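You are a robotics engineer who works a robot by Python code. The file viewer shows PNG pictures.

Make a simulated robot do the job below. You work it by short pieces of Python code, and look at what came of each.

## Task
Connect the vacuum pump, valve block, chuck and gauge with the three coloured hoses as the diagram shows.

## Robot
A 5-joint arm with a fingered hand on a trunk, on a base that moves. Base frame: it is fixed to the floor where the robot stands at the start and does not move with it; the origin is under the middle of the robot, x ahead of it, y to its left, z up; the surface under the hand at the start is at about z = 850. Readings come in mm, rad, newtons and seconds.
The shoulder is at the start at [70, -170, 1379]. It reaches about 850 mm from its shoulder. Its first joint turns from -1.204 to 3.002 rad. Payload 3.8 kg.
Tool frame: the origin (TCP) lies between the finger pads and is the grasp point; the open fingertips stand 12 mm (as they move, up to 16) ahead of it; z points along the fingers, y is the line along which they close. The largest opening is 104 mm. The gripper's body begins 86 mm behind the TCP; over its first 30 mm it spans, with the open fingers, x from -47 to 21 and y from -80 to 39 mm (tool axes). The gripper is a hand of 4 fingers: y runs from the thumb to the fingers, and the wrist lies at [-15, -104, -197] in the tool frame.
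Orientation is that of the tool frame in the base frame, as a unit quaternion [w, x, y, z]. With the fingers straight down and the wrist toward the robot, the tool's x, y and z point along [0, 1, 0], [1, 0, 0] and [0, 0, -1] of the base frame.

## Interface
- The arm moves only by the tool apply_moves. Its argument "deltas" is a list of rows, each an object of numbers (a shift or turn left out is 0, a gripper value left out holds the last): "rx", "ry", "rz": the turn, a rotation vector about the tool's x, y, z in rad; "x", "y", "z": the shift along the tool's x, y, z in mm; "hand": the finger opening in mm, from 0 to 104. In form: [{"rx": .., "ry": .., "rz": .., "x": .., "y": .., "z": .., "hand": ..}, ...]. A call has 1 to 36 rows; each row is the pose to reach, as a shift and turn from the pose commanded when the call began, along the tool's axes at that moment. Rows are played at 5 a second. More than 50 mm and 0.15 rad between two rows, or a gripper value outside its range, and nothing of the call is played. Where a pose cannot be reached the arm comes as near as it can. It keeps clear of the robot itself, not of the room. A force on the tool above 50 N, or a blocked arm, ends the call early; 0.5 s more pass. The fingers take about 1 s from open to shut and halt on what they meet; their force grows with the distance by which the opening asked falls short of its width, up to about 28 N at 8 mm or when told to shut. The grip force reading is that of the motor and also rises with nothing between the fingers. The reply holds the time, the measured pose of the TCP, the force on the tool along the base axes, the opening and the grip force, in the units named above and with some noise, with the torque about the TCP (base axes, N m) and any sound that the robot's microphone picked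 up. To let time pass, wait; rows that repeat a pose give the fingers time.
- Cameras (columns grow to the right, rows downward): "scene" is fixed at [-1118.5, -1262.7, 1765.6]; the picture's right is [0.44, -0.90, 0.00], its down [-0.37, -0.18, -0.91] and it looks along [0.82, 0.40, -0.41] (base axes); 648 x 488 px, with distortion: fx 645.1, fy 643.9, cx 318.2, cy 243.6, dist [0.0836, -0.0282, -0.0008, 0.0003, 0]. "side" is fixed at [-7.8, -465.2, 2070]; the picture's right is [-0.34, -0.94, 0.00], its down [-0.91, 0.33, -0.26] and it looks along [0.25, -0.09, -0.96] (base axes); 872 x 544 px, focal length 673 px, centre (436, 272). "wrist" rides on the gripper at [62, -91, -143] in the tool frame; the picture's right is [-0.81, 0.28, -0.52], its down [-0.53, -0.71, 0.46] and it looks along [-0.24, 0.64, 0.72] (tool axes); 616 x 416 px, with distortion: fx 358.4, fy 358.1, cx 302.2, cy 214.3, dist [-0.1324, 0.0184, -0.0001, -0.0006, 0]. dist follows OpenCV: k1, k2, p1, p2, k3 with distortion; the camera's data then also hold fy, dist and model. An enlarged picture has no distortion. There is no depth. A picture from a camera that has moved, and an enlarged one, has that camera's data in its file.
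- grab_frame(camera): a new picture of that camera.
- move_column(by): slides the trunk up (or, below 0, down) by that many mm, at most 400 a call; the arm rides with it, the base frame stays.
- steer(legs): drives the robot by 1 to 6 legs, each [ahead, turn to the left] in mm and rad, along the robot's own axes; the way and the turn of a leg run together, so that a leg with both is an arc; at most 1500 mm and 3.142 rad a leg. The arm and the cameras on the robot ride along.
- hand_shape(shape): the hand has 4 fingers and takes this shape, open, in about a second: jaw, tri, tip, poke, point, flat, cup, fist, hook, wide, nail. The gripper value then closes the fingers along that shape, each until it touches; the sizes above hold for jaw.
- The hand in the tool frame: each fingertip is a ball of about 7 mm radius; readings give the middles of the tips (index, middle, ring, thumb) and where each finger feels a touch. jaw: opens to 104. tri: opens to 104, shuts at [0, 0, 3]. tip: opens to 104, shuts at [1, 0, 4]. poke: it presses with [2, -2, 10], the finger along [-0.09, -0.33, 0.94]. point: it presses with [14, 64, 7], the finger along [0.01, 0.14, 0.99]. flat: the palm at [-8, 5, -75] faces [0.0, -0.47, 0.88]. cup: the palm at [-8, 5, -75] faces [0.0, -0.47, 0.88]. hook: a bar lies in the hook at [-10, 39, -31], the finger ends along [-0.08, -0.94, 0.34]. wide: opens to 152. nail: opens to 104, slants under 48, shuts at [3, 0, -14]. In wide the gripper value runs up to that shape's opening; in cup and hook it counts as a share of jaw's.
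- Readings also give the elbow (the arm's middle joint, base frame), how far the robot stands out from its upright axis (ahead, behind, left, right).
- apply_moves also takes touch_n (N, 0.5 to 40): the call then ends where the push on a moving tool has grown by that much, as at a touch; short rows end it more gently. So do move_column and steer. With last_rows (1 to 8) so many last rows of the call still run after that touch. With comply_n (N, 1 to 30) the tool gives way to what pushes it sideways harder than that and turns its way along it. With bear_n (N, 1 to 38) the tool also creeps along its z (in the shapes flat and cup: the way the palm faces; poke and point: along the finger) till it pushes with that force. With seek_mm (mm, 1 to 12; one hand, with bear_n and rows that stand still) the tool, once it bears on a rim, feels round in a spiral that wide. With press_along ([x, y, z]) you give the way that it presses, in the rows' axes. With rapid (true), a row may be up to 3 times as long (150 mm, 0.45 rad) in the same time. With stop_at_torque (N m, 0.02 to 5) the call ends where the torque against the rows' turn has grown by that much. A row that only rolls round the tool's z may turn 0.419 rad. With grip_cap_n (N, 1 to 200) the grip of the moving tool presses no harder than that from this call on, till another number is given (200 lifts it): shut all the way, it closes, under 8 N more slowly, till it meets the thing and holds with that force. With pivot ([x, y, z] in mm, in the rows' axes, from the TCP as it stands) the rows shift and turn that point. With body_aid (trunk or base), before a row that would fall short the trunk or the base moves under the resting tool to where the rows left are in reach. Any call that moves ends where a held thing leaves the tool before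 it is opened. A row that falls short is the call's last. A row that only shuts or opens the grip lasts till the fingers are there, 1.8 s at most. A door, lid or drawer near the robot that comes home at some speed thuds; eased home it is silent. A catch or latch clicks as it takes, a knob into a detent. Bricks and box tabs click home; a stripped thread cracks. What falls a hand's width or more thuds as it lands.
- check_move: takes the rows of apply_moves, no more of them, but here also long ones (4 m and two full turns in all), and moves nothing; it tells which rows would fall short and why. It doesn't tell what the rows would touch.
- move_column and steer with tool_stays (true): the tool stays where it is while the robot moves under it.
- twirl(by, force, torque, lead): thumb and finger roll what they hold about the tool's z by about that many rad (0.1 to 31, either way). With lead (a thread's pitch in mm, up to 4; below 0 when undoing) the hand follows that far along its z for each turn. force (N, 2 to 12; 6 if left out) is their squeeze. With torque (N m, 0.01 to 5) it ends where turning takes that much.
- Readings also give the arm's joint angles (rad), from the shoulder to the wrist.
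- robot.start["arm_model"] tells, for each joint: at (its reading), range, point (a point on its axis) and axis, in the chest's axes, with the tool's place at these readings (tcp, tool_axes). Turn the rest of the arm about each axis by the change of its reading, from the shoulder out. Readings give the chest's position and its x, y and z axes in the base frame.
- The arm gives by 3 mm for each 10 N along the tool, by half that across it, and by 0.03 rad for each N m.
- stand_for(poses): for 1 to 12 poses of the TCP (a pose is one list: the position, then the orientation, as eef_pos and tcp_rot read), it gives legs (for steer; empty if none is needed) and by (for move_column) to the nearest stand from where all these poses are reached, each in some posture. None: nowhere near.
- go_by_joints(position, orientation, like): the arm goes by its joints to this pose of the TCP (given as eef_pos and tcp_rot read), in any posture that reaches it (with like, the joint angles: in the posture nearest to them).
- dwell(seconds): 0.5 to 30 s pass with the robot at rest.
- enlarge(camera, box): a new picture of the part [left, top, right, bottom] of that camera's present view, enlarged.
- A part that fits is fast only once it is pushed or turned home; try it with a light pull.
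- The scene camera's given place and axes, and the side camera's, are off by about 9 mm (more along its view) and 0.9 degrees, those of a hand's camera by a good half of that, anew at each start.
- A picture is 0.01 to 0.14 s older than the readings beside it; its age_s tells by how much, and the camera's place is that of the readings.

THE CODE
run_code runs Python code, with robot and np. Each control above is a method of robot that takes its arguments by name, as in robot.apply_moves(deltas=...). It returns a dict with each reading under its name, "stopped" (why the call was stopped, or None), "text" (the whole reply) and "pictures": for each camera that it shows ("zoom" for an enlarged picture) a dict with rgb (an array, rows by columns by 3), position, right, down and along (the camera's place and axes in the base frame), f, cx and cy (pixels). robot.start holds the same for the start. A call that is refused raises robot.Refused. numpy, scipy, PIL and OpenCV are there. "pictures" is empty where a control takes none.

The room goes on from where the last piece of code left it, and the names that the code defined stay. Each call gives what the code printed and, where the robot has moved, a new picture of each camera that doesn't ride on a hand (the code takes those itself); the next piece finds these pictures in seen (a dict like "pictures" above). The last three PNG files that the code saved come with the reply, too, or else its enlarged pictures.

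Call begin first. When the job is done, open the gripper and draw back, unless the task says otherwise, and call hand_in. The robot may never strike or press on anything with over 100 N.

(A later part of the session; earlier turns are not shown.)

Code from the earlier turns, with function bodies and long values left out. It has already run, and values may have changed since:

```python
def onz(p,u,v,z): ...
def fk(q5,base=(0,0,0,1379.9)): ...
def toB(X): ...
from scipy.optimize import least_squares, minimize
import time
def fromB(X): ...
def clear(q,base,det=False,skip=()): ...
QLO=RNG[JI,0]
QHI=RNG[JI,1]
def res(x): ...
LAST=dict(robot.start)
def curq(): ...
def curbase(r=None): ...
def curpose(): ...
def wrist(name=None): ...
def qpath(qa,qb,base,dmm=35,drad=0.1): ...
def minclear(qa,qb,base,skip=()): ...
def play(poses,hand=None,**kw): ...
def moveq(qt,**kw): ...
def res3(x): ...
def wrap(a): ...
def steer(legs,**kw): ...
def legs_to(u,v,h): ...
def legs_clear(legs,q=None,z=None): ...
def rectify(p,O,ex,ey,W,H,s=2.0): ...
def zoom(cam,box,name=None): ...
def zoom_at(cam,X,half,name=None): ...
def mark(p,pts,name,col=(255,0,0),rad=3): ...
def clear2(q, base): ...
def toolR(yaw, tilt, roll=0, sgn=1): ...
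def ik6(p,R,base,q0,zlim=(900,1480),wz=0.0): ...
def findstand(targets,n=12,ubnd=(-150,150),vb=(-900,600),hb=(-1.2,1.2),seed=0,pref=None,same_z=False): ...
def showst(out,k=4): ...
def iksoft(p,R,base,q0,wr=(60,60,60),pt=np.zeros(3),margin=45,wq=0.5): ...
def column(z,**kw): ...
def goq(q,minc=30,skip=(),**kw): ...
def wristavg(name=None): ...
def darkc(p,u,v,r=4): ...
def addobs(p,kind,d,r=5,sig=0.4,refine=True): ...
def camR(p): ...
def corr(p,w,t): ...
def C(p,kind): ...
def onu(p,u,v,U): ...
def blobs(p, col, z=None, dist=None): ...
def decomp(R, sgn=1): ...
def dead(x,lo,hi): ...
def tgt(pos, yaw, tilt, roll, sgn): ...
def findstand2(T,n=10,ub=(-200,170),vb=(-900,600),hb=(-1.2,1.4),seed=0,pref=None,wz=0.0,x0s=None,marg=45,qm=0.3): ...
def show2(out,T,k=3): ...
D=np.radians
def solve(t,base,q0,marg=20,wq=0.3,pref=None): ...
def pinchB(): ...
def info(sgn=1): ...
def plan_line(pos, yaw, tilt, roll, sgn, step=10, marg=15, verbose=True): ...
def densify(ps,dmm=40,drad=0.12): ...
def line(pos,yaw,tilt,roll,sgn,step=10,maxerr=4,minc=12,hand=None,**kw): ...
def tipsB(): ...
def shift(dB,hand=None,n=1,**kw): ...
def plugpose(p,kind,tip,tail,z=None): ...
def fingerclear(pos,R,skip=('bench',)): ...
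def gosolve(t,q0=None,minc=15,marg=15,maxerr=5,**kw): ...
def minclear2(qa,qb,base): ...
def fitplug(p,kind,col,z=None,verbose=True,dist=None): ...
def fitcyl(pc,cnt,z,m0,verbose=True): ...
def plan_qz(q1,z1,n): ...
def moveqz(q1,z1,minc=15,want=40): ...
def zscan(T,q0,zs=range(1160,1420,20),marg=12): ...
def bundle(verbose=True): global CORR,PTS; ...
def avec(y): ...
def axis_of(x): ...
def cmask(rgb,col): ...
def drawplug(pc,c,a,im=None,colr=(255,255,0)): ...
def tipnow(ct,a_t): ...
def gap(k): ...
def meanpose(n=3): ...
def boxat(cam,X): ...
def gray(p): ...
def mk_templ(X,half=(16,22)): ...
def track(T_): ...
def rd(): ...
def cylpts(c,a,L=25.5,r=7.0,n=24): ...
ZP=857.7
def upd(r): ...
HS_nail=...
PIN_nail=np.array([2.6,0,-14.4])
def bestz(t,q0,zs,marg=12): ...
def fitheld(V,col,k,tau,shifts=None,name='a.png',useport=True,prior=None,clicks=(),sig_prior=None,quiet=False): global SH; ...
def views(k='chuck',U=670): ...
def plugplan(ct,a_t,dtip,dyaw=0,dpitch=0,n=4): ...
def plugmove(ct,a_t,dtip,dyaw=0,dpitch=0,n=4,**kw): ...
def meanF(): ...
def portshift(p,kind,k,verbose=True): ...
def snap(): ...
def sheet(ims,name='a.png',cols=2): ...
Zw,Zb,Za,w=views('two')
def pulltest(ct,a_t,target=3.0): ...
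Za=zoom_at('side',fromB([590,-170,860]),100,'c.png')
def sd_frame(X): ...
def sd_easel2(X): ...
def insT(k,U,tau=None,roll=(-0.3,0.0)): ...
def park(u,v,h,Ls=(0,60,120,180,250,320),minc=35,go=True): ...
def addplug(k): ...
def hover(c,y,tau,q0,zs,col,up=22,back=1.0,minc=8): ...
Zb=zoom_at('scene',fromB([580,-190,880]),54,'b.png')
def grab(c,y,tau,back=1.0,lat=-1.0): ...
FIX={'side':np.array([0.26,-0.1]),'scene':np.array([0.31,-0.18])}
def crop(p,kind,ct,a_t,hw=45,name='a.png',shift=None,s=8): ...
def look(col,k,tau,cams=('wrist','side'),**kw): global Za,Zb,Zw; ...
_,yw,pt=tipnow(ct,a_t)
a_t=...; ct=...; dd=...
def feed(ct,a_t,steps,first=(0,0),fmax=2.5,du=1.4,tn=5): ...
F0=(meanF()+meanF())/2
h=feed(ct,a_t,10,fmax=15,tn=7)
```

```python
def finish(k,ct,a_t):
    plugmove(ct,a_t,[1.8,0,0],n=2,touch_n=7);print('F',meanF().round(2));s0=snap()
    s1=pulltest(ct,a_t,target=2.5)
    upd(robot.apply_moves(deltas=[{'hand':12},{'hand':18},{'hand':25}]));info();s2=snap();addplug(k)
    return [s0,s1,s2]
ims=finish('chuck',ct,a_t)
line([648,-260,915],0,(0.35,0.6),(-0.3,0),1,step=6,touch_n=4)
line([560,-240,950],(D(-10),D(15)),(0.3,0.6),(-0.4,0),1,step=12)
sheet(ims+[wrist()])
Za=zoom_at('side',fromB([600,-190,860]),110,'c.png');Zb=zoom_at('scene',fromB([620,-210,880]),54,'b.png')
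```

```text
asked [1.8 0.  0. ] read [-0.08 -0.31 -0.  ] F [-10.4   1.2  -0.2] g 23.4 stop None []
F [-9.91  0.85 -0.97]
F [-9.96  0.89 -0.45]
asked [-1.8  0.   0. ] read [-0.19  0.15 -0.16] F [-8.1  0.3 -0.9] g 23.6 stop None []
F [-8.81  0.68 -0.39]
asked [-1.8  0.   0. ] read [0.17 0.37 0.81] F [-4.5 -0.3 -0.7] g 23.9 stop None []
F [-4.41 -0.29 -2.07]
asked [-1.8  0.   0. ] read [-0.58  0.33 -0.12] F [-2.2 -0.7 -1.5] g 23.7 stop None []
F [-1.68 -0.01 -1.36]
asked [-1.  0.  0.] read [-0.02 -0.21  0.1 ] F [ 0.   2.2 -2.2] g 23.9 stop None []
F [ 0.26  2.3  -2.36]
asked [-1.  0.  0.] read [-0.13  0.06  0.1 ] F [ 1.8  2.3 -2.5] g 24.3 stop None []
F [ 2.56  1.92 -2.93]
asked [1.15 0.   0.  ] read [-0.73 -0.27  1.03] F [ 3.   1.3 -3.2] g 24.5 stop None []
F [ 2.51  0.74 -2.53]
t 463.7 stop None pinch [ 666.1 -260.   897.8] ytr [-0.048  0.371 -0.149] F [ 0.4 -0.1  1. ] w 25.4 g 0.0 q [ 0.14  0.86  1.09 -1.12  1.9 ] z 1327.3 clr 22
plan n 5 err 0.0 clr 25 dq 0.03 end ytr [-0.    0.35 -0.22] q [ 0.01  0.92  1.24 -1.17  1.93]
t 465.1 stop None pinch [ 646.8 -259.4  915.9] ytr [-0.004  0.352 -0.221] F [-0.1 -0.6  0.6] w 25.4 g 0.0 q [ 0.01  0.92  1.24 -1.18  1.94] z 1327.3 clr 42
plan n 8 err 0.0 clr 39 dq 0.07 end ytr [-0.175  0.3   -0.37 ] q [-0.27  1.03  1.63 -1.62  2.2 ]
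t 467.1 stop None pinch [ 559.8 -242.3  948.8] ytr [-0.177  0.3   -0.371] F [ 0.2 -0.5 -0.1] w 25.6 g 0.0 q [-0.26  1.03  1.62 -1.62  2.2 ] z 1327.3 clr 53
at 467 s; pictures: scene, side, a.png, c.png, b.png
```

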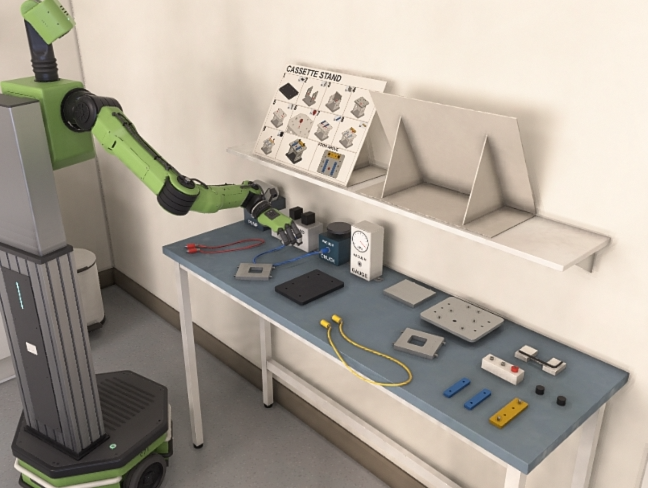

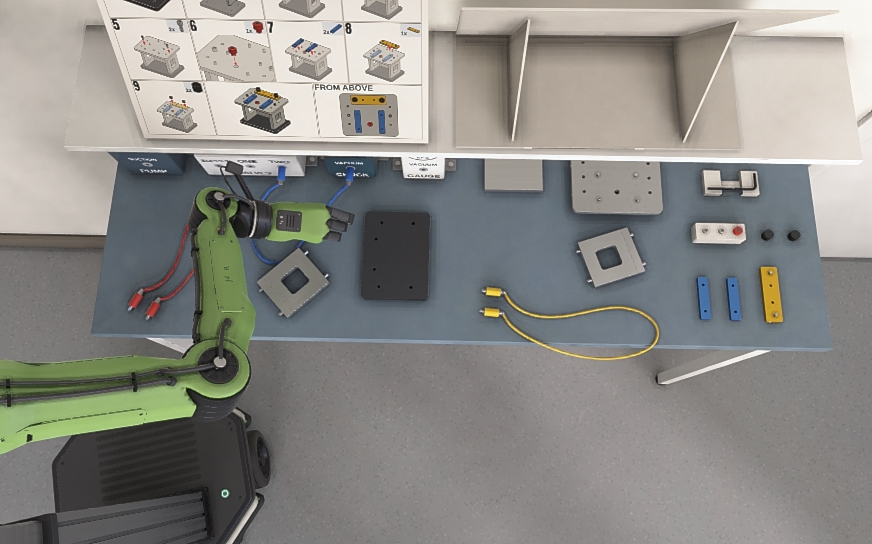

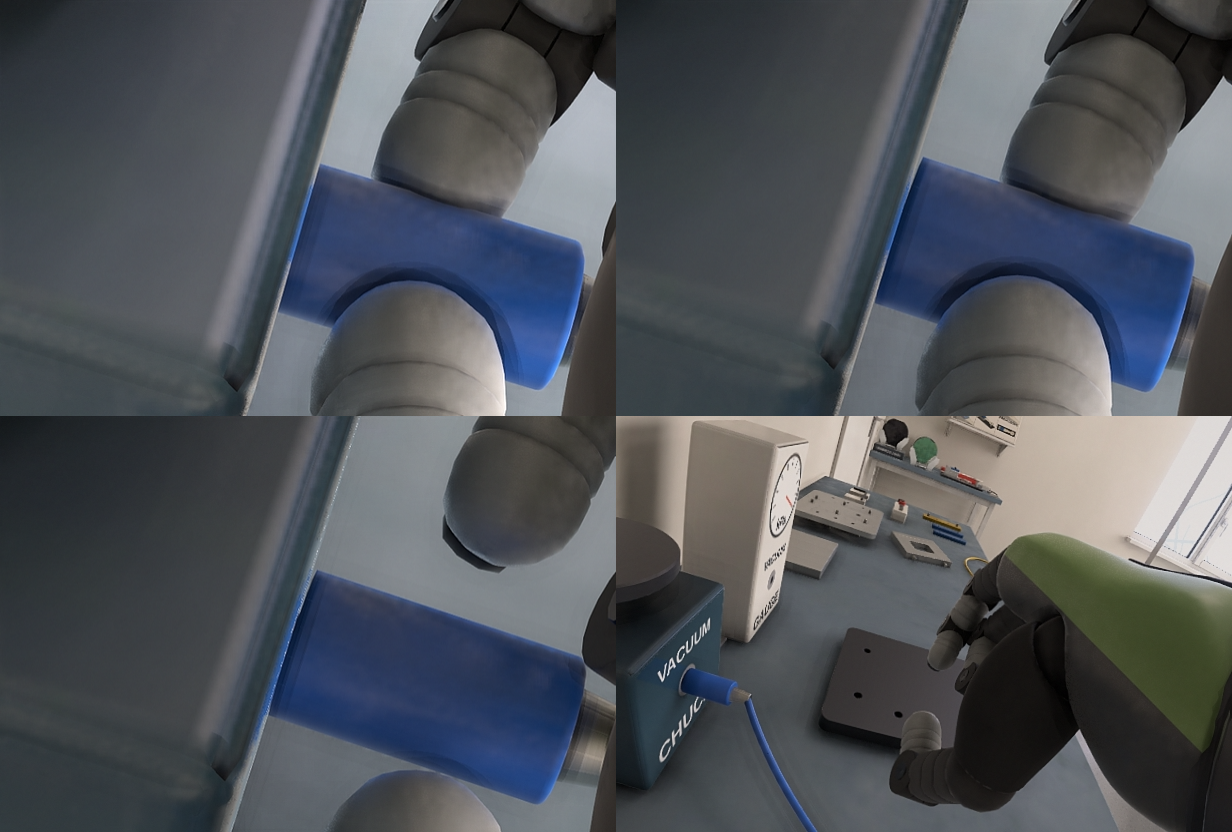

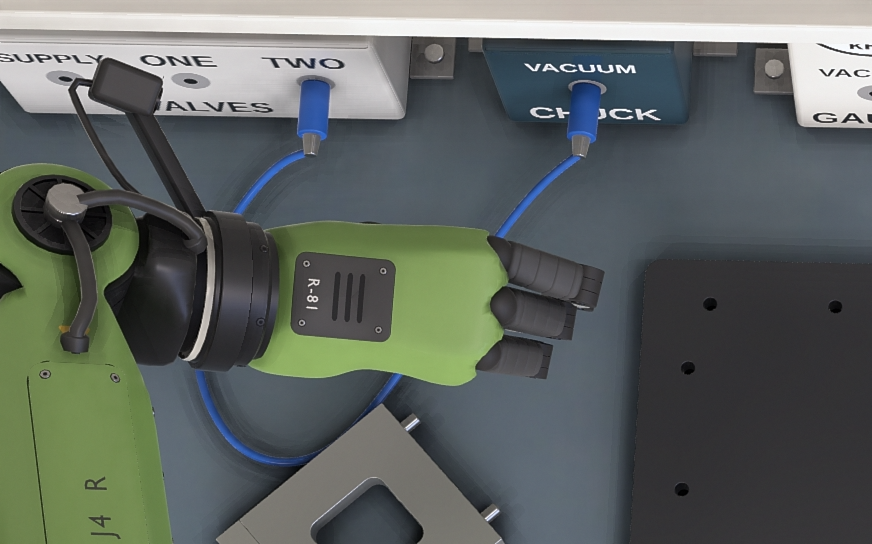

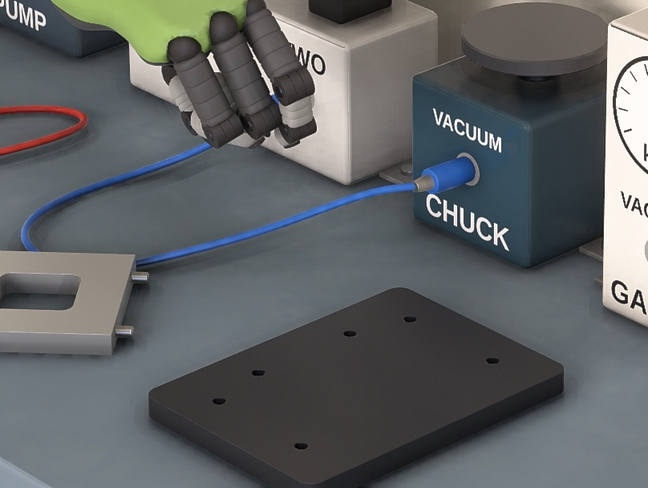

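```python
Za=zoom_at('side',fromB([450,-560,860]),80,'c.png');YL=fitplug(Za,'side','yellow')
TAU=0.5
T=[tgt([490,-530,858],D(80),TAU,0,1),insT('gauge',658)]
t0=time.time()
x0s=[np.r_[u,v,h,[-0.5,1.0,1.5,-0.5,1.5,1300],[0,0.9,1.2,-1.1,2.1,1320]] for u,v,h in[(60,100,0.3),(0,-50,0.5),(-50,-150,0.7),(100,0,0.1)]]
out=findstand2(T,n=6,pref=np.array([40,0,0.4]),wz=0.001,x0s=x0s,marg=28,ub=(-200,140));show2(out,T,5);print(time.time()-t0)
```

```text
plug [ 455.3 -532.1  857.7] yaw 84.8 rms 0.59 grow 0.36 [0, 212]
plug [ 416.2 -528.7  857.7] yaw 84.9 rms 0.59 grow 0.41 [0, 194]
0.0 [ 36.246 -19.585   0.363]
       [  -0.785    1.209    0.9      0.693    1.926 1309.426] clr 32 10 ytr [1.4 0.5 0. ]
       [   0.025    0.781    1.521   -1.394    2.147 1311.874] clr 40 10 ytr [0.  0.5 0. ]
0.0 [17.05  -5.15   0.378]
       [  -0.78     1.253    0.824    0.758    1.98  1285.832] clr 32 10 ytr [1.4 0.5 0. ]
       [   0.067    0.819    1.471   -1.394    2.114 1292.873] clr 40 10 ytr [ 0.    0.5  -0.04]
0.0 [65.079 -1.789  0.306]
       [  -0.8      1.231    0.913    0.723    1.907 1303.496] clr 32 10 ytr [1.4 0.5 0. ]
       [  -0.015    0.791    1.616   -1.423    2.131 1301.628] clr 40 10 ytr [ 0.    0.5  -0.01]
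0.001 [-20.964 -56.88    0.467]
       [  -0.757    1.189    0.882    0.631    1.978 1314.578] clr 32 10 ytr [ 1.4  0.5 -0. ]
       [   0.13     0.789    1.379   -1.399    2.145 1303.504] clr 40 10 ytr [-0.   0.5  0. ]
0.003 [-53.146 -84.856   0.554]
       [  -0.731    1.144    0.834    0.611    1.992 1326.451] clr 32 10 ytr [ 1.4  0.5 -0. ]
       [   0.165    0.8      1.254   -1.36     2.181 1313.474] clr 40 10 ytr [-0.   0.5  0. ]
15.082494497299194
at 467 s; pictures: c.png
```

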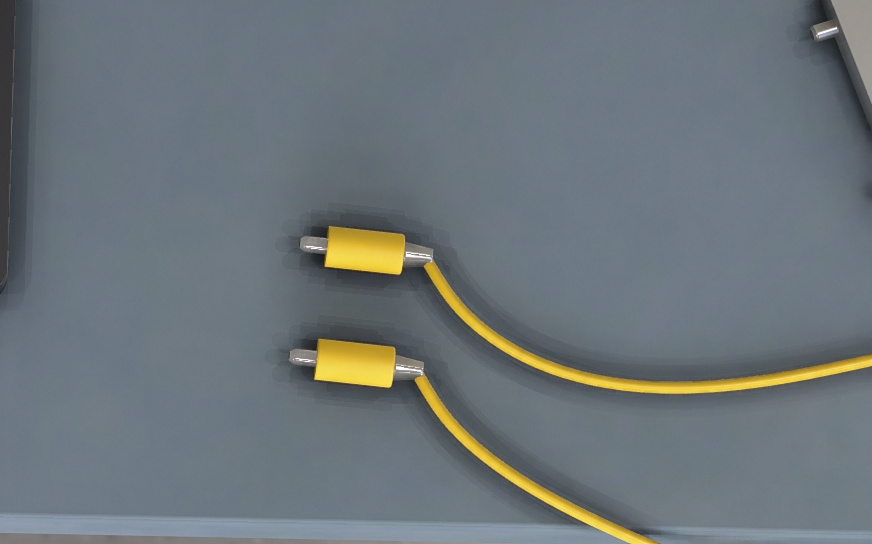

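```python
SB=out[2][1].copy()
moveqz([-0.6,0.95,2.05,-1.5,2.4],1420);info()
park(*SB[:3]);info()
r=upd(robot.hand_shape(shape='poke'));ft=np.array(r['fingertips']);PIN_poke=ft[0].copy();print(ft)
HS_poke=np.array([[*ft[0],7.5],[4,12,-18,9],[6,28,-42,11],[*ft[3],9],[*(ft[3]+[0,-15,-10]),12],[3,-40,-60,18],[-18,22,-48,21],[-18,0,-46,20],[-12,15,-90,32],[-12,-40,-100,36],[-15,-70,-150,42],[62,-91,-143,23],[30,-95,-150,20]],float)
HS=HS_poke;PIN=PIN_poke
Tl=[tgt([435.5,-531,861],(D(-5),D(25)),(0.0,0.3),(-0.2,0.2),1),tgt([480,-533,861],(D(-5),D(25)),(0.0,0.3),(-0.2,0.2),1)]
zscan(Tl,[-0.6,1.0,1.3,-0.8,2.4],range(1300,1460,30),marg=15)
Tl2=[tgt([435.5,-531,861],(D(60),D(100)),(0.0,0.5),(0.1,0.3),1),tgt([480,-533,861],(D(60),D(100)),(0.0,0.5),(0.1,0.3),1)]
zscan(Tl2,SB[3:8],range(1300,1460,30),marg=15)
```

```text
moveqz steps 6 clr 43
t 472.9 stop None pinch [491.5 -96.8 984.4] ytr [ 0.073  0.343 -0.076] F [0.2 0.2 0.2] w 25.6 g 0.0 q [-0.59  0.95  2.04 -1.5   2.39] z 1421.3 clr 71
park [[-320.0, 0.0], [0.0, -0.92], [369.94, 0.0], [0.0, 0.97]] clr 71
at [  61.571    6.058    0.308 1421.7  ]
t 483.0 stop None pinch [ 490.7 -371.2  984.1] ytr [ 0.132  0.343 -0.077] F [-0.5 -0.1 -0.2] w 25.6 g 0.0 q [-0.59  0.95  2.04 -1.5   2.39] z 1421.7 clr 77
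[[  2.2   3.8   4.6]
 [ -9.3  -4.3 -45.7]
 [-24.4  -6.9 -51.9]
 [ 10.4   1.  -38.8]]
1300  | [-1.12  1.37  1.85 -1.28  2.97] e16.4 c36 [ 0.1   0.32 -0.28] | [-1.12  1.45  1.77 -1.13  2.97] e11.3 c41 [ 0.21  0.32 -0.26]
1330  | [-1.12  1.35  1.79 -1.15  2.96] e2.4 c54 [ 0.13  0.31 -0.21] | [-1.03  1.35  1.71 -1.02  2.82] e0.0 c57 [ 0.23  0.3  -0.2 ]
1360  | [-0.88  1.12  1.7  -1.16  2.66] e0.0 c58 [ 0.07  0.28 -0.2 ] | [-0.81  1.15  1.61 -0.99  2.4 ] e0.0 c62 [ 0.33  0.18 -0.2 ]
1390  | [-0.84  1.08  1.59 -0.96  2.39] e0.0 c66 [ 0.29  0.15 -0.14] | [-0.72  1.04  1.49 -0.86  2.4 ] e0.0 c63 [ 0.25  0.27 -0.11]
1420  | [-0.75  0.97  1.47 -0.84  2.39] e0.0 c65 [ 0.21  0.24 -0.07] | [-0.61  0.94  1.37 -0.79  2.32] e0.0 c63 [ 0.2   0.3  -0.07]
1450  | [-0.64  0.87  1.34 -0.78  2.39] e0.0 c62 [ 0.09  0.3  -0.02] | [-0.48  0.84  1.23 -0.78  2.25] e0.0 c63 [ 0.12  0.3  -0.04]
1300  | [-0.96  1.31  0.81  0.98  1.87] e0.0 c50 [1.58 0.5  0.11] | [-0.9   1.33  0.86  0.82  2.  ] e0.0 c52 [1.43 0.48 0.1 ]
1330  | [-0.92  1.24  0.87  0.82  1.92] e0.0 c51 [1.43 0.49 0.11] | [-0.87  1.26  0.92  0.64  2.06] e0.0 c52 [1.26 0.49 0.1 ]
1360  | [-0.87  1.16  0.9   0.66  1.96] e0.0 c51 [1.26 0.49 0.1 ] | [-0.82  1.17  0.98  0.46  2.13] e0.0 c51 [1.06 0.5  0.1 ]
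1390  | [-0.8   1.07  0.92  0.51  2.02] e0.0 c51 [1.07 0.5  0.1 ] | [-0.85  1.17  1.14  0.16  2.04] e7.9 c67 [1.04 0.32 0.06]
1420  | [-0.85  1.07  1.12  0.14  1.91] e6.2 c66 [1.04 0.27 0.07] | [-0.75  1.05  1.08  0.15  1.89] e19.2 c72 [1.02 0.32 0.  ]
1450  | [-0.75  0.97  1.09  0.07  1.75] e16.9 c72 [1.03 0.21 0.02] | [-0.64  0.95  1.07  0.01  1.69] e30.7 c75 [ 1.01  0.2  -0.05]
at 485 s; pictures: scene, side
```

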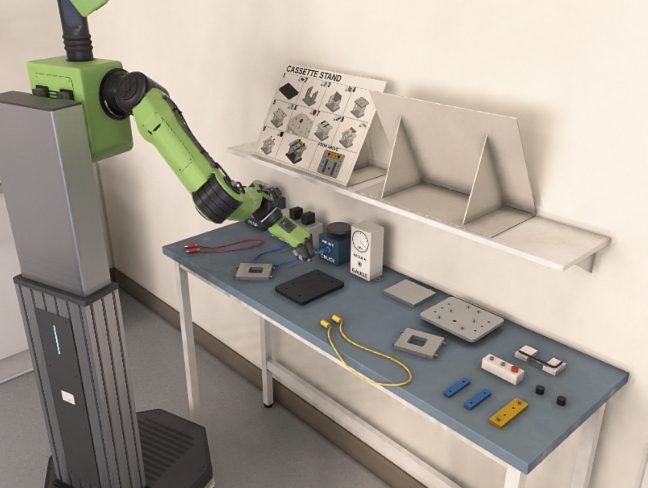

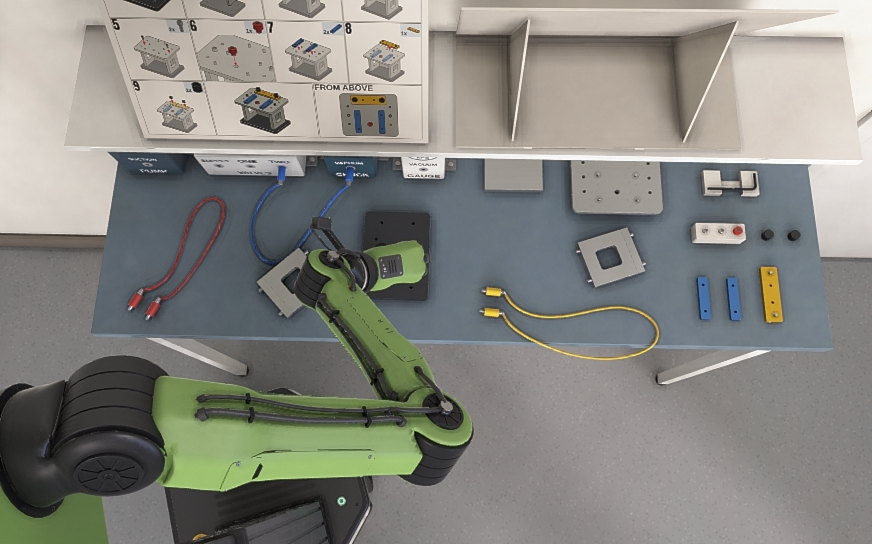

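```python
A_=((D(-5),D(20)),(0.05,0.3),(-0.2,0.1),1)
gosolve(tgt([435.5,-532,900],*A_),q0=[-0.75,0.97,1.47,-0.84,2.39])
w=wrist();fitplug(w,'wrist','yellow',dist=220)
line([435.3,-532,872],*A_,step=7,touch_n=3)
line([435.3,-532,862],*A_,step=3,touch_n=2.5);w1=wrist()
line([488,-535,862],*A_,step=5,touch_n=4);w2=wrist()
line([478,-535,864],*A_,step=5)
line([470,-500,930],(D(-5),D(30)),(0.05,0.4),(-0.3,0.1),1,step=12)
w3=wrist();sheet([w,w1,w2,w3]);fitplug(w3,'wrist','yellow',dist=260)
Zb=zoom_at('scene',fromB([450,-560,860]),54,'b.png');fitplug(Zb,'scene','yellow')
```

```text
gosolve q [-0.87  1.11  1.61 -0.98  2.39] err 0.0 clr 77 finger clr 39
t 486.9 stop None pinch [ 433.8 -533.7  899.6] ytr [ 0.318  0.117 -0.163] F [-0.8  1.1  0.1] w 0.0 g 0.1 q [-0.88  1.11  1.61 -0.98  2.4 ] z 1421.6 clr 105
plug [ 457.5 -531.2  857.7] yaw 88.0 rms 0.65 grow -0.45 [0, 9]
plug [ 418.8 -527.9  857.7] yaw 89.2 rms 1.05 grow -0.91 [0, 0]
plan n 4 err 0.0 clr 77 dq 0.03 end ytr [ 0.215  0.211 -0.096] q [-0.77  1.    1.51 -0.89  2.4 ]
t 489.2 stop None pinch [ 436.1 -530.3  873.6] ytr [ 0.223  0.212 -0.093] F [ 0.5 -0.7  0.6] w 0.0 g 0.0 q [-0.78  1.    1.51 -0.89  2.4 ] z 1421.6 clr 78
plan n 4 err 0.0 clr 66 dq 0.01 end ytr [ 0.178  0.238 -0.074] q [-0.74  0.96  1.46 -0.86  2.4 ]
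t 490.5 stop None pinch [ 435.  -532.1  860.2] ytr [ 0.175  0.241 -0.074] F [ 1.2  0.6 -0.9] w 0.0 g 0.1 q [-0.73  0.96  1.46 -0.86  2.4 ] z 1421.7 clr 65
plan n 11 err 0.0 clr 63 dq 0.02 end ytr [ 0.181  0.3   -0.08 ] q [-0.56  0.92  1.34 -0.81  2.29]
t 493.2 stop None pinch [ 488.5 -534.7  864.9] ytr [ 0.185  0.3   -0.08 ] F [ 0.2 -0.2 -0.6] w 0.0 g 0.0 q [-0.57  0.92  1.34 -0.81  2.3 ] z 1421.6 clr 64
plan n 3 err 0.0 clr 67 dq 0.02 end ytr [ 0.203  0.272 -0.088] q [-0.61  0.94  1.38 -0.82  2.3 ]
t 494.2 stop None pinch [ 479.5 -536.7  861.9] ytr [ 0.196  0.272 -0.088] F [ 0.  -0.1  1.2] w 0.0 g 0.0 q [-0.59  0.93  1.36 -0.82  2.29] z 1421.6 clr 65
plan n 7 err 0.0 clr 75 dq 0.06 end ytr [ 0.492  0.05  -0.202] q [-0.87  1.19  1.74 -1.07  2.28]
t 496.1 stop None pinch [ 467.8 -498.2  928.7] ytr [ 0.494  0.048 -0.198] F [-0.2 -0.6 -0.1] w 0.0 g 0.0 q [-0.87  1.19  1.74 -1.08  2.28] z 1421.6 clr 128
plug [ 496.8 -545.1  857.7] yaw 66.0 rms 0.42 grow -0.13 [26, 0]
plug [ 417.9 -525.1  857.7] yaw 93.6 rms 2.27 grow -4.56 [0, 0]
at 496 s; pictures: scene, side, a.png, b.png
```

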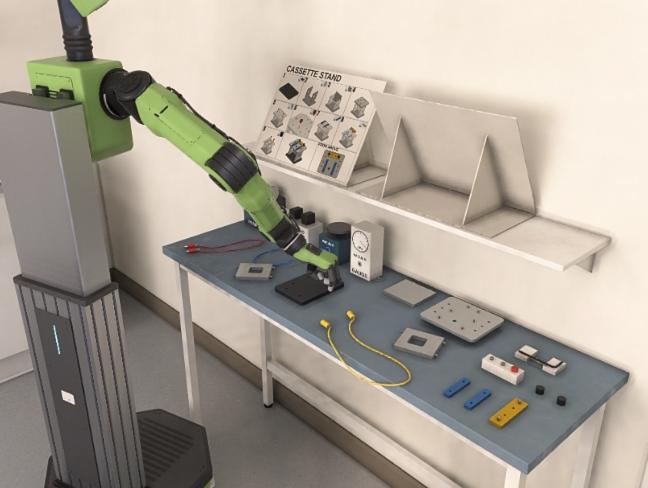

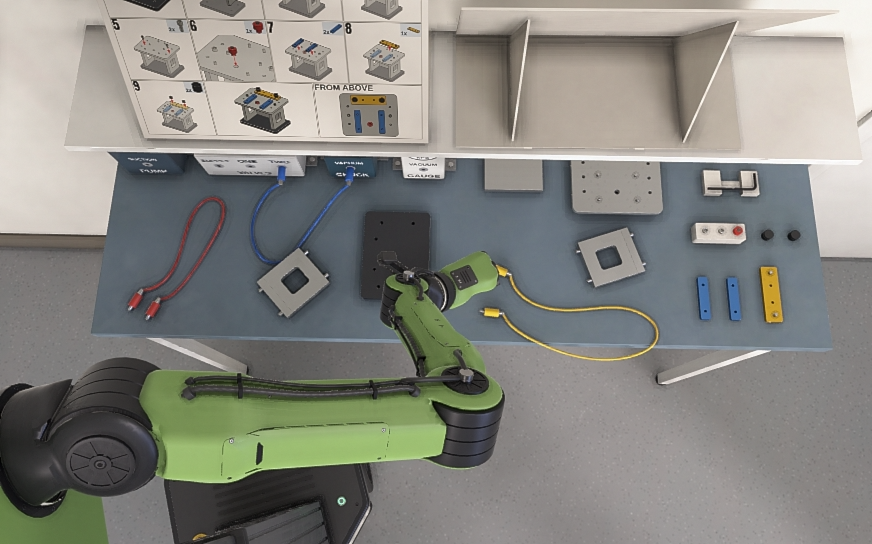

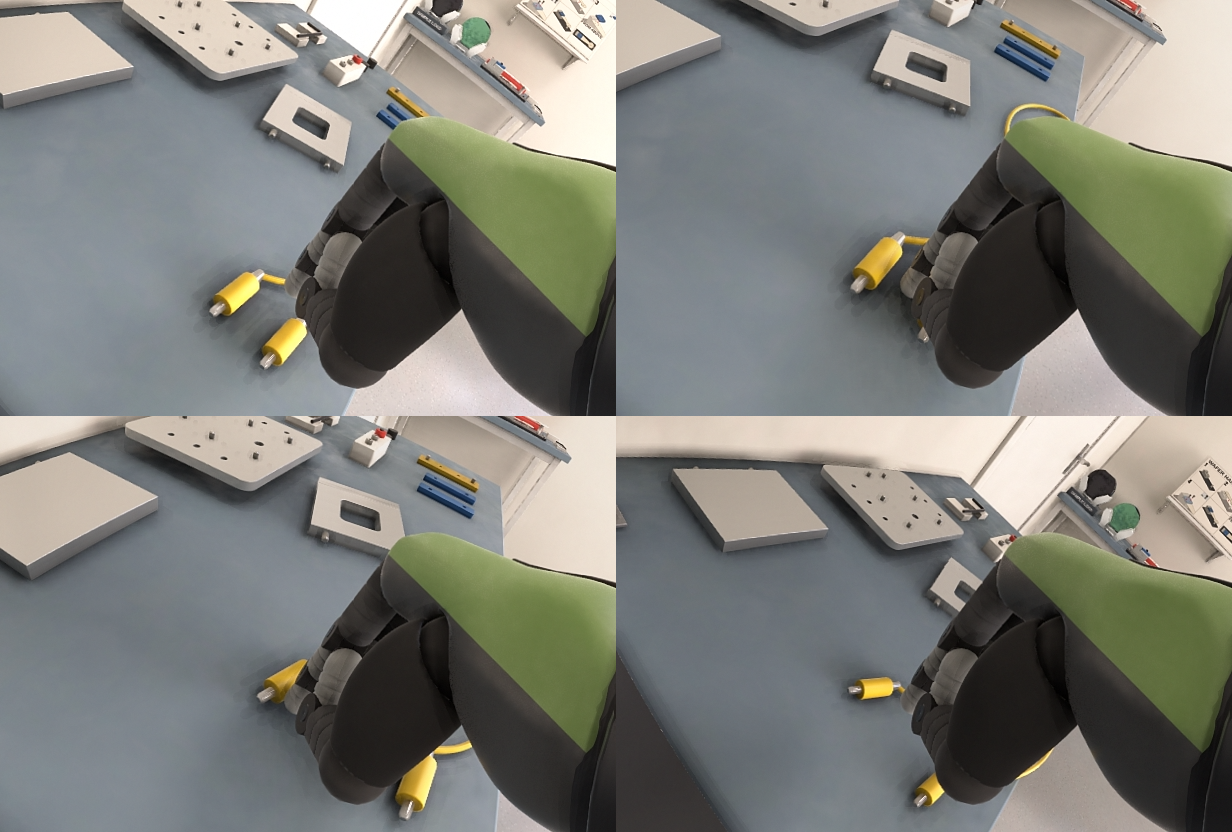

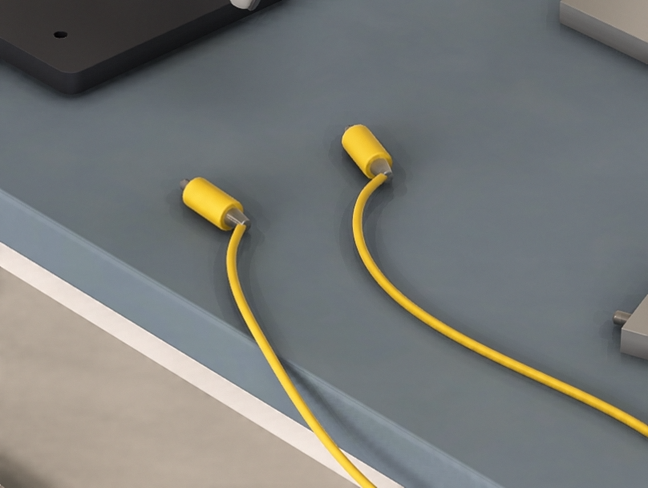

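```python
def nail():
    global HS,PIN
    upd(robot.hand_shape(shape='nail'));r=upd(robot.apply_moves(deltas=[{'hand':26}],grip_cap_n=12));print(r['gripper_width'],r['fingertips']);HS=HS_nail;PIN=PIN_nail
nail()
cp,f_=hover([496,-545.5],D(66),0.5,[-0.8,1.2,1.0,0.4,2.0],range(1240,1440,5),'yellow')
Zb=zoom_at('scene',fromB([470,-550,880]),54,'b.png')
```

```text
26.4 [[2.2, 19.4, -14.0], [-8.6, -4.3, -47.8], [-24.6, -6.6, -56.7], [2.7, -21.2, -14.7]]
bestz 0.42 1325 [-0.732  1.162  0.894  0.55   2.008] fingers [ -2.   2.  19.  -2.  -0.  23.   8.  12.  33.  38.  74. 124. 117.]
moveqz steps 2 clr 20
t 502.9 stop None pinch [ 495.5 -547.   881.9] ytr [ 1.151  0.495 -0.009] F [ 0.1 -0.3  1. ] w 27.3 g 0.1 q [-0.73  1.16  0.89  0.55  2.  ] z 1349.6 clr 57
plug [ 496.7 -544.4  857.7] yaw 67.1 rms 0.60 grow 0.48 [0, 0]
at 503 s; pictures: scene, side, a.png, b.png
```

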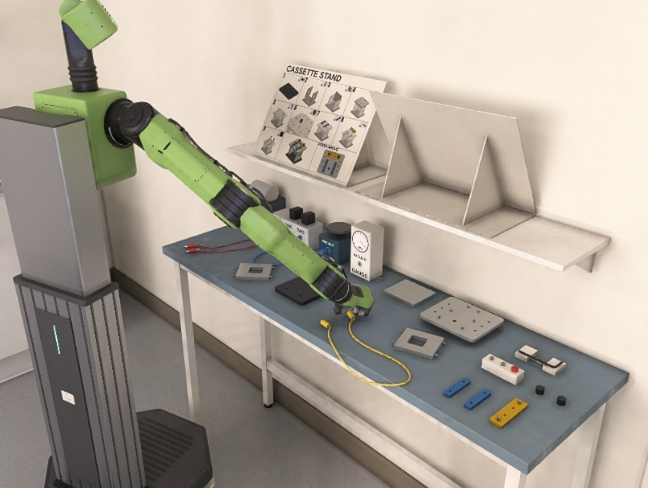

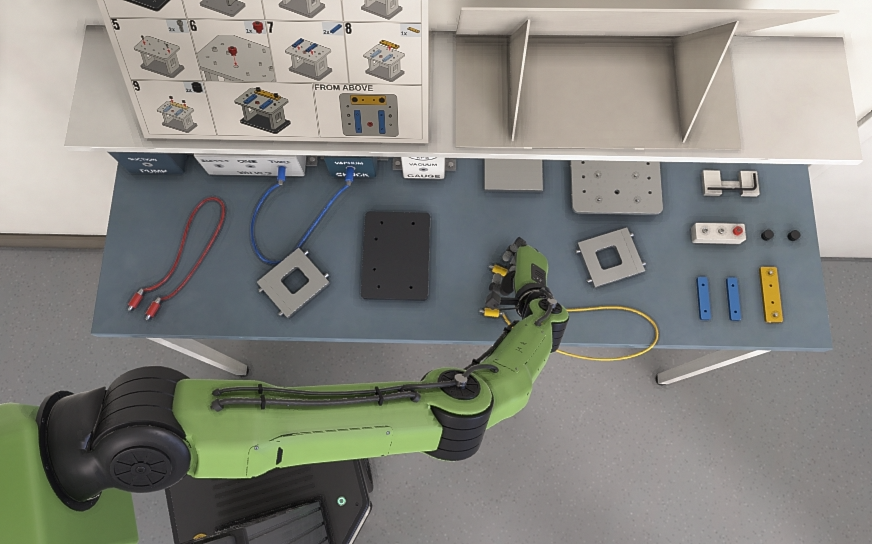

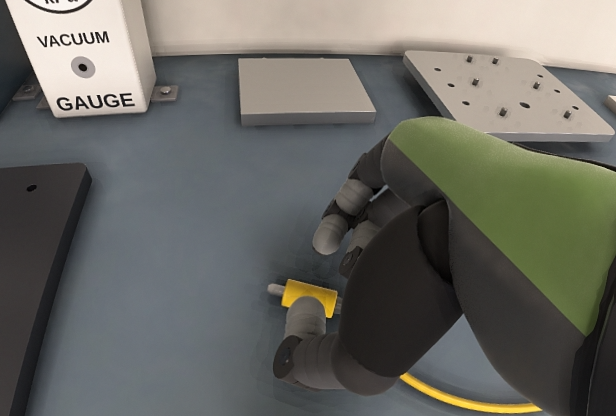

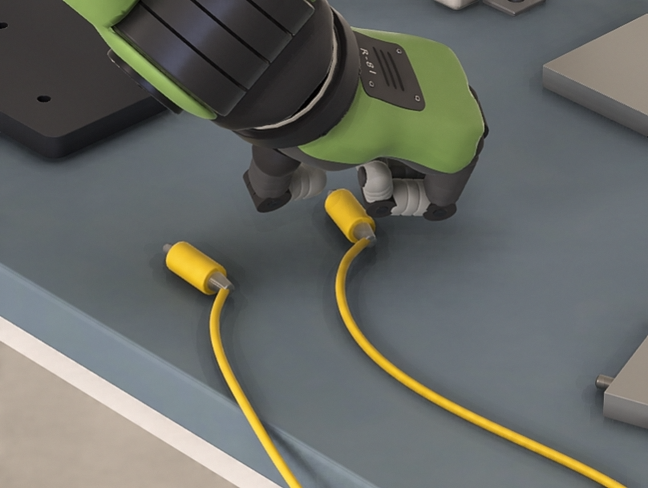

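```python
grab([496.7,-544.4],D(66.5),0.5,back=2.2,lat=-0.3)
```

```text
t 504.3 stop None pinch [ 496.4 -546.2  865.6] ytr [ 1.151  0.495 -0.009] F [-0.4 -0.5  0.5] w 27.3 g 0.0 q [-0.73  1.16  0.89  0.55  2.  ] z 1334.5 clr 42
COL STOPPED the force on the tool changed by as much as was asked; the commanded pose is now the measured one
t 505.6 stop the force on the tool changed by as much as was asked; the commanded pose is now the measured one pinch [ 496.2 -548.1  857.6] ytr [ 1.155  0.5   -0.003] F [1.2 0.4 0.9] w 27.3 g 0.0 q [-0.74  1.17  0.89  0.56  2.01] z 1322.9 clr 33
[None, [-11.3, -0.2, -24.0], None, [-1.9, -22.7, -8.2]] [[ 514.4 -556.3  857. ]
 [ 476.8 -539.6  857.8]]
t 508.2 stop None pinch [ 496.9 -546.5  857.5] ytr [ 1.154  0.497 -0.005] F [0.3 0.2 0.3] w 9.1 g 4.1 q [-0.73  1.16  0.89  0.55  2.  ] z 1324.1 clr 32
[[2.1, 11.3, -13.8], [-8.9, -3.8, -54.9], [-24.8, -6.3, -63.5], [2.5, -14.0, -14.6]] [[3.4, 5.9, -14.1], None, None, [2.3, -8.4, -13.8]]
t 512.1 stop None pinch [ 496.8 -547.   864.8] ytr [ 1.154  0.497 -0.005] F [-0.3  0.4  0.8] w 7.1 g 10.5 q [-0.73  1.16  0.89  0.55  2.  ] z 1330.9 clr 40
[[4.5, 9.6, -12.2], [-9.3, -2.1, -59.1], [-24.9, -3.7, -65.4], [3.7, -12.6, -14.6]] [[4.1, 5.6, -12.8], None, None, [3.2, -8.2, -13.7]]
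at 512 s; pictures: scene, side, a.png
```

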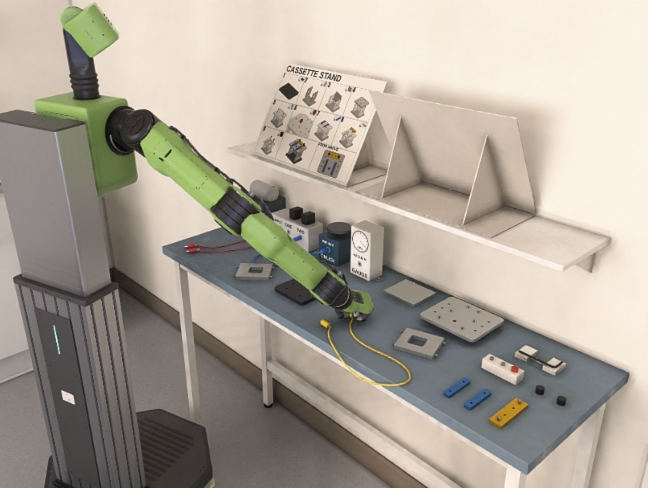

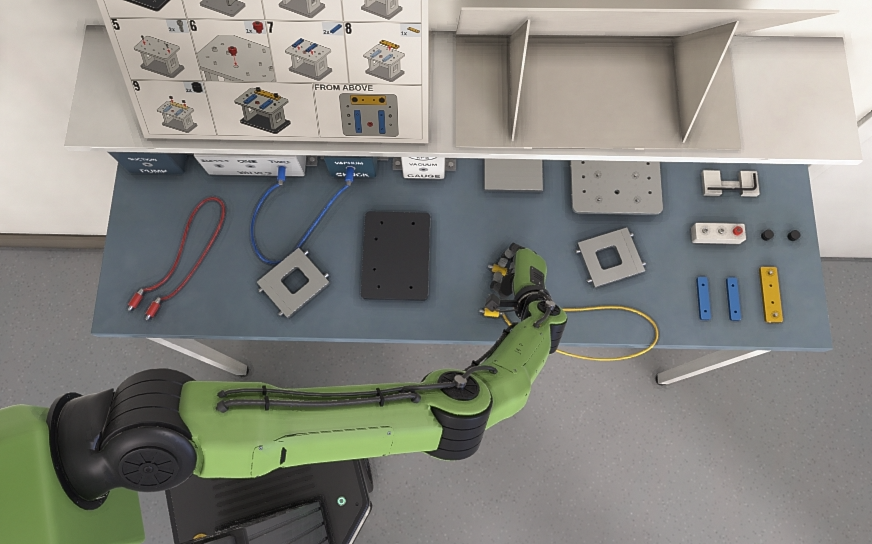

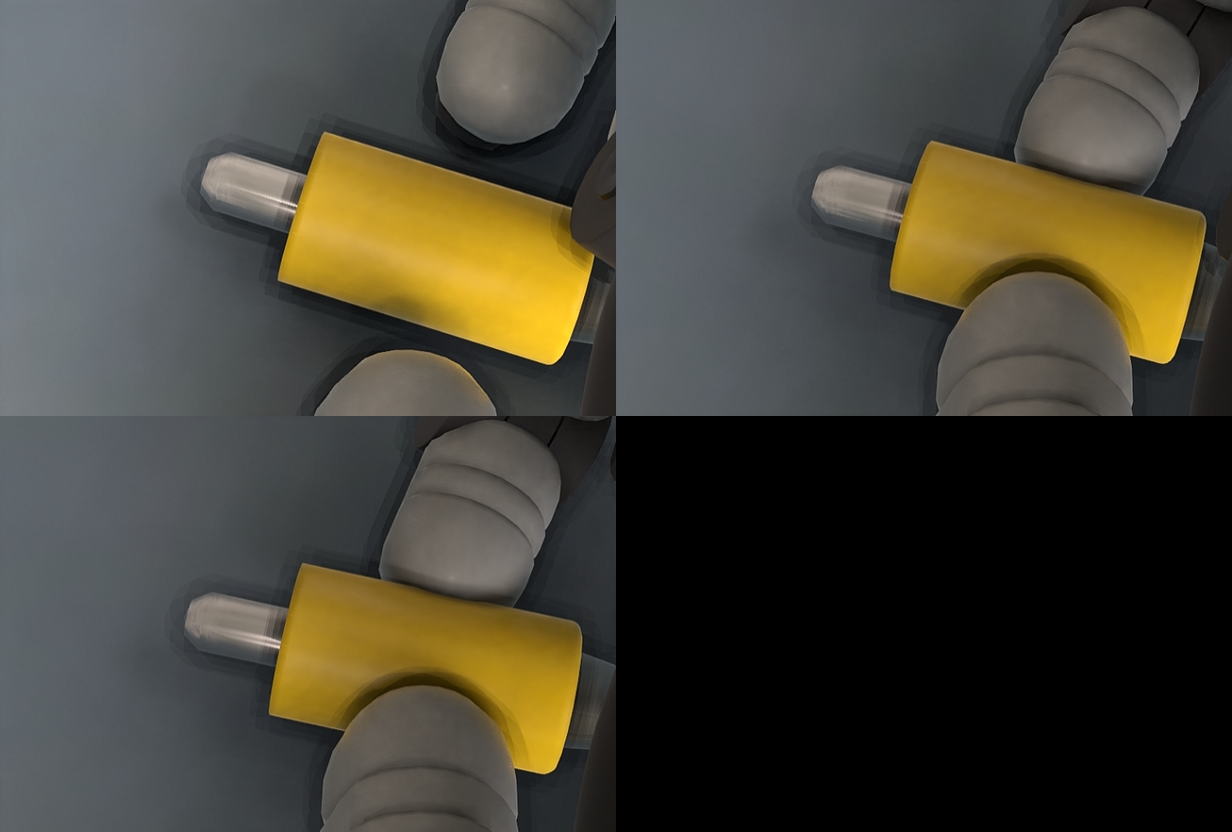

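```python
line([520,-520,895],D(55),(0.42,0.58),(-0.25,0.25),1,step=8)
line([580,-460,900],D(35),(0.42,0.58),(-0.3,0.25),1,step=8)
Zb=zoom('scene',[260,260,460,410],'b.png')
```

```text
plan n 6 err 1.5 clr 41 dq 0.10 end ytr [0.964 0.581 0.256] q [-0.91  1.36  1.07  0.44  2.52]
t 513.7 stop None pinch [ 520.9 -519.9  891.8] ytr [0.965 0.579 0.261] F [ 0.2  0.1 -0.5] w 7.3 g 10.7 q [-0.92  1.36  1.07  0.44  2.52] z 1330.9 clr 58
plan n 11 err 4.1 clr 56 dq 0.07 end ytr [0.611 0.552 0.25 ] q [-0.99  1.54  1.45 -0.15  2.97]
Traceback (most recent call last):
  File "code98", line 3, in <module>
    line([580,-460,900],D(35),(0.42,0.58),(-0.3,0.25),1,step=8)
    ~~~~^^^^^^^^^^^^^^^^^^^^^^^^^^^^^^^^^^^^^^^^^^^^^^^^^^^^^^^
  File "code25", line 30, in line
    if em>maxerr or cm<minc or dq>0.45: raise Exception('bad plan')
                                        ^^^^^^^^^^^^^^^^^^^^^^^^^^^
Exception: bad plan
at 514 s; pictures: scene, side
```

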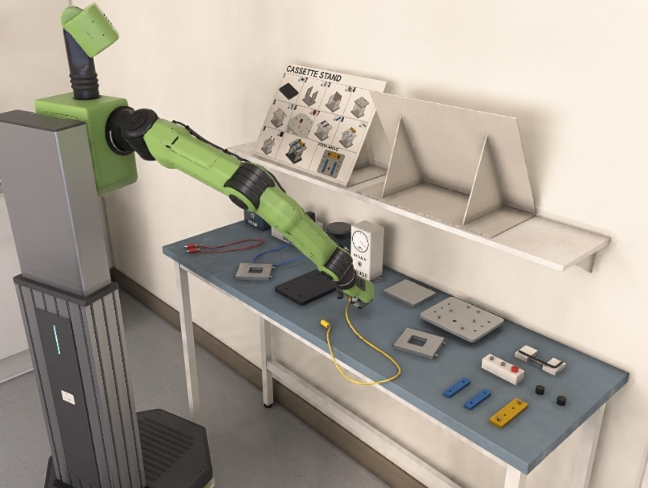

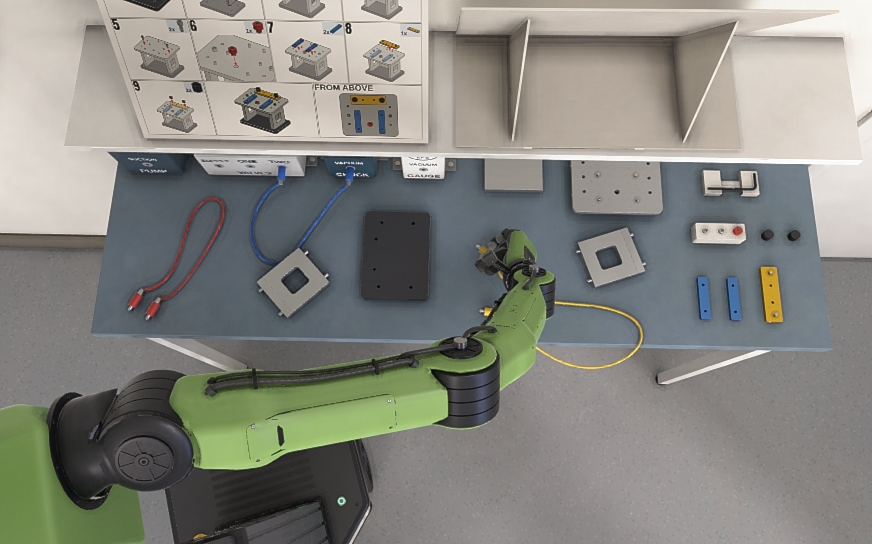

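```python
b=curbase()
qg,e=solve(tgt([630,-405,900],D(3),0.5,(-0.3,0.1),1),b,SB[9:14]);print(qg,e)
def showpath(qa,qb,b,n=9):
    for t in np.linspace(0,1,n):
        q=qa+(qb-qa)*t;p,R,_=fk(q,b);print(round(t,2),toB(p+R@PIN).round(0),np.array(decomp(R,1)).round(2),clear(q,b).min().round(0))
showpath(curq(),qg,b)
```

```text
[-0.149  0.832  1.621 -1.305  2.192] 0.00013118955283220046
0.0 [ 520. -520.  893.] [0.97 0.58 0.26] 28.0
0.12 [ 544. -520.  882.] [0.85 0.57 0.15] 19.0
0.25 [ 565. -516.  875.] [0.73 0.57 0.06] 13.0
0.38 [ 583. -508.  871.] [ 0.61  0.57 -0.  ] 11.0
0.5 [ 599. -497.  870.] [ 0.49  0.57 -0.05] 9.0
0.62 [ 612. -481.  873.] [ 0.37  0.57 -0.07] 11.0
0.75 [ 621. -460.  878.] [ 0.25  0.56 -0.07] 8.0
0.88 [ 627. -435.  887.] [ 0.15  0.54 -0.06] 18.0
1.0 [ 630. -405.  900.] [ 0.05  0.5  -0.04] 34.0
at 514 s; pictures: none, as the robot has not moved
```

```python
def glideplan(qb,n=None,arc=0,via=None):
    b=curbase();qa=curq();pa,Ra,_=fk(qa,b);pb,Rb_,_=fk(qb,b);A0=pa+Ra@PIN;A1=pb+Rb_@PIN
    n=n or int(max(np.linalg.norm(A1-A0)/10,np.abs(qb-qa).max()/0.07,2));ps=[];qs=[];cm=1e9
    for t in np.linspace(0,1,n+1)[1:]:
        qi=qa+(qb-qa)*t;X=A0+(A1-A0)*t+np.array([0,0,arc*np.sin(np.pi*t)])
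        if via is not None: X=X+fromB(via)*np.sin(np.pi*t)
        def f(q): p,R,_=fk(q,b);return np.r_[p+R@PIN-X,10*(q-qi)]
        q=least_squares(f,np.clip(qi,QLO+0.021,QHI-0.021),bounds=(QLO+0.02,QHI-0.02)).x;qs.append(q);ps.append(fk(q,b)[:2]);cm=min(cm,clear(q,b).min())
    print('glide n',n,'clr %.0f'%cm,'ytr',[np.array(decomp(R,1)).round(2).tolist() for p,R in ps[::max(1,n//4)]])
    return ps,cm
ps,cm=glideplan(qg,arc=5)
if cm>15:
    play(densify(ps[:len(ps)//2]));info()
Zb=zoom('scene',[260,260,460,410],'b.png')
```

```text
glide n 25 clr 25 ytr [[0.98, 0.58, 0.25], [1.03, 0.56, 0.18], [0.66, 0.31, -0.16], [0.36, 0.48, -0.13], [0.05, 0.5, -0.04]]
t 516.6 stop None pinch [ 575.9 -466.   901. ] ytr [1.038 0.505 0.105] F [ 0.5 -0.9 -0.6] w 6.8 g 11.1 q [-0.85  1.41  1.29  0.14  2.39] z 1331.9 clr 74
at 517 s; pictures: scene, side, b.png
```

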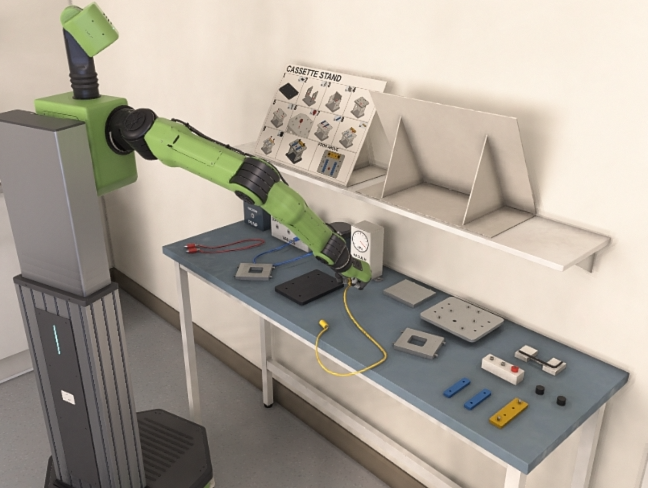

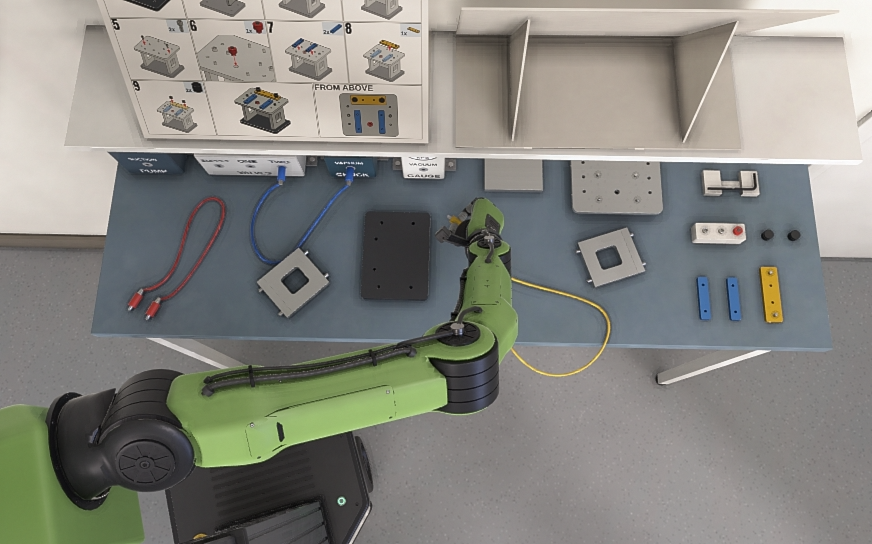

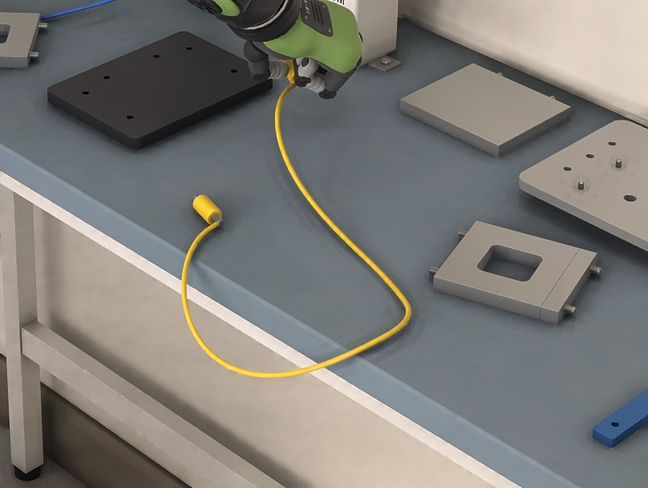

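```python
ps,cm=glideplan(qg,arc=5);k=len(ps)//2
ims=[]
if cm>15:
    play(densify(ps[:k]));info();ims.append(zoom('scene',[260,260,460,410]))
    y2=[b for b in blobs(C(ims[-1],'scene'),'yellow',dist=1500)];print([(toB(onz(C(ims[-1],'scene'),*c,ZP)).round(0),a) for c,a in y2])
sheet(ims,'b.png',1)
```

```text
glide n 20 clr 29 ytr [[1.04, 0.5, 0.09], [1.01, 0.39, 0.01], [0.6, 0.45, -0.13], [0.28, 0.52, -0.1]]
t 517.2 stop None pinch [ 575.8 -466.   900.9] ytr [1.038 0.505 0.105] F [-0.4 -0.1  0.2] w 6.7 g 10.8 q [-0.85  1.41  1.29  0.14  2.39] z 1331.9 clr 74
[(array([ 414., -522.,  858.]), np.int32(449))]
at 517 s; pictures: scene, side, b.png
```

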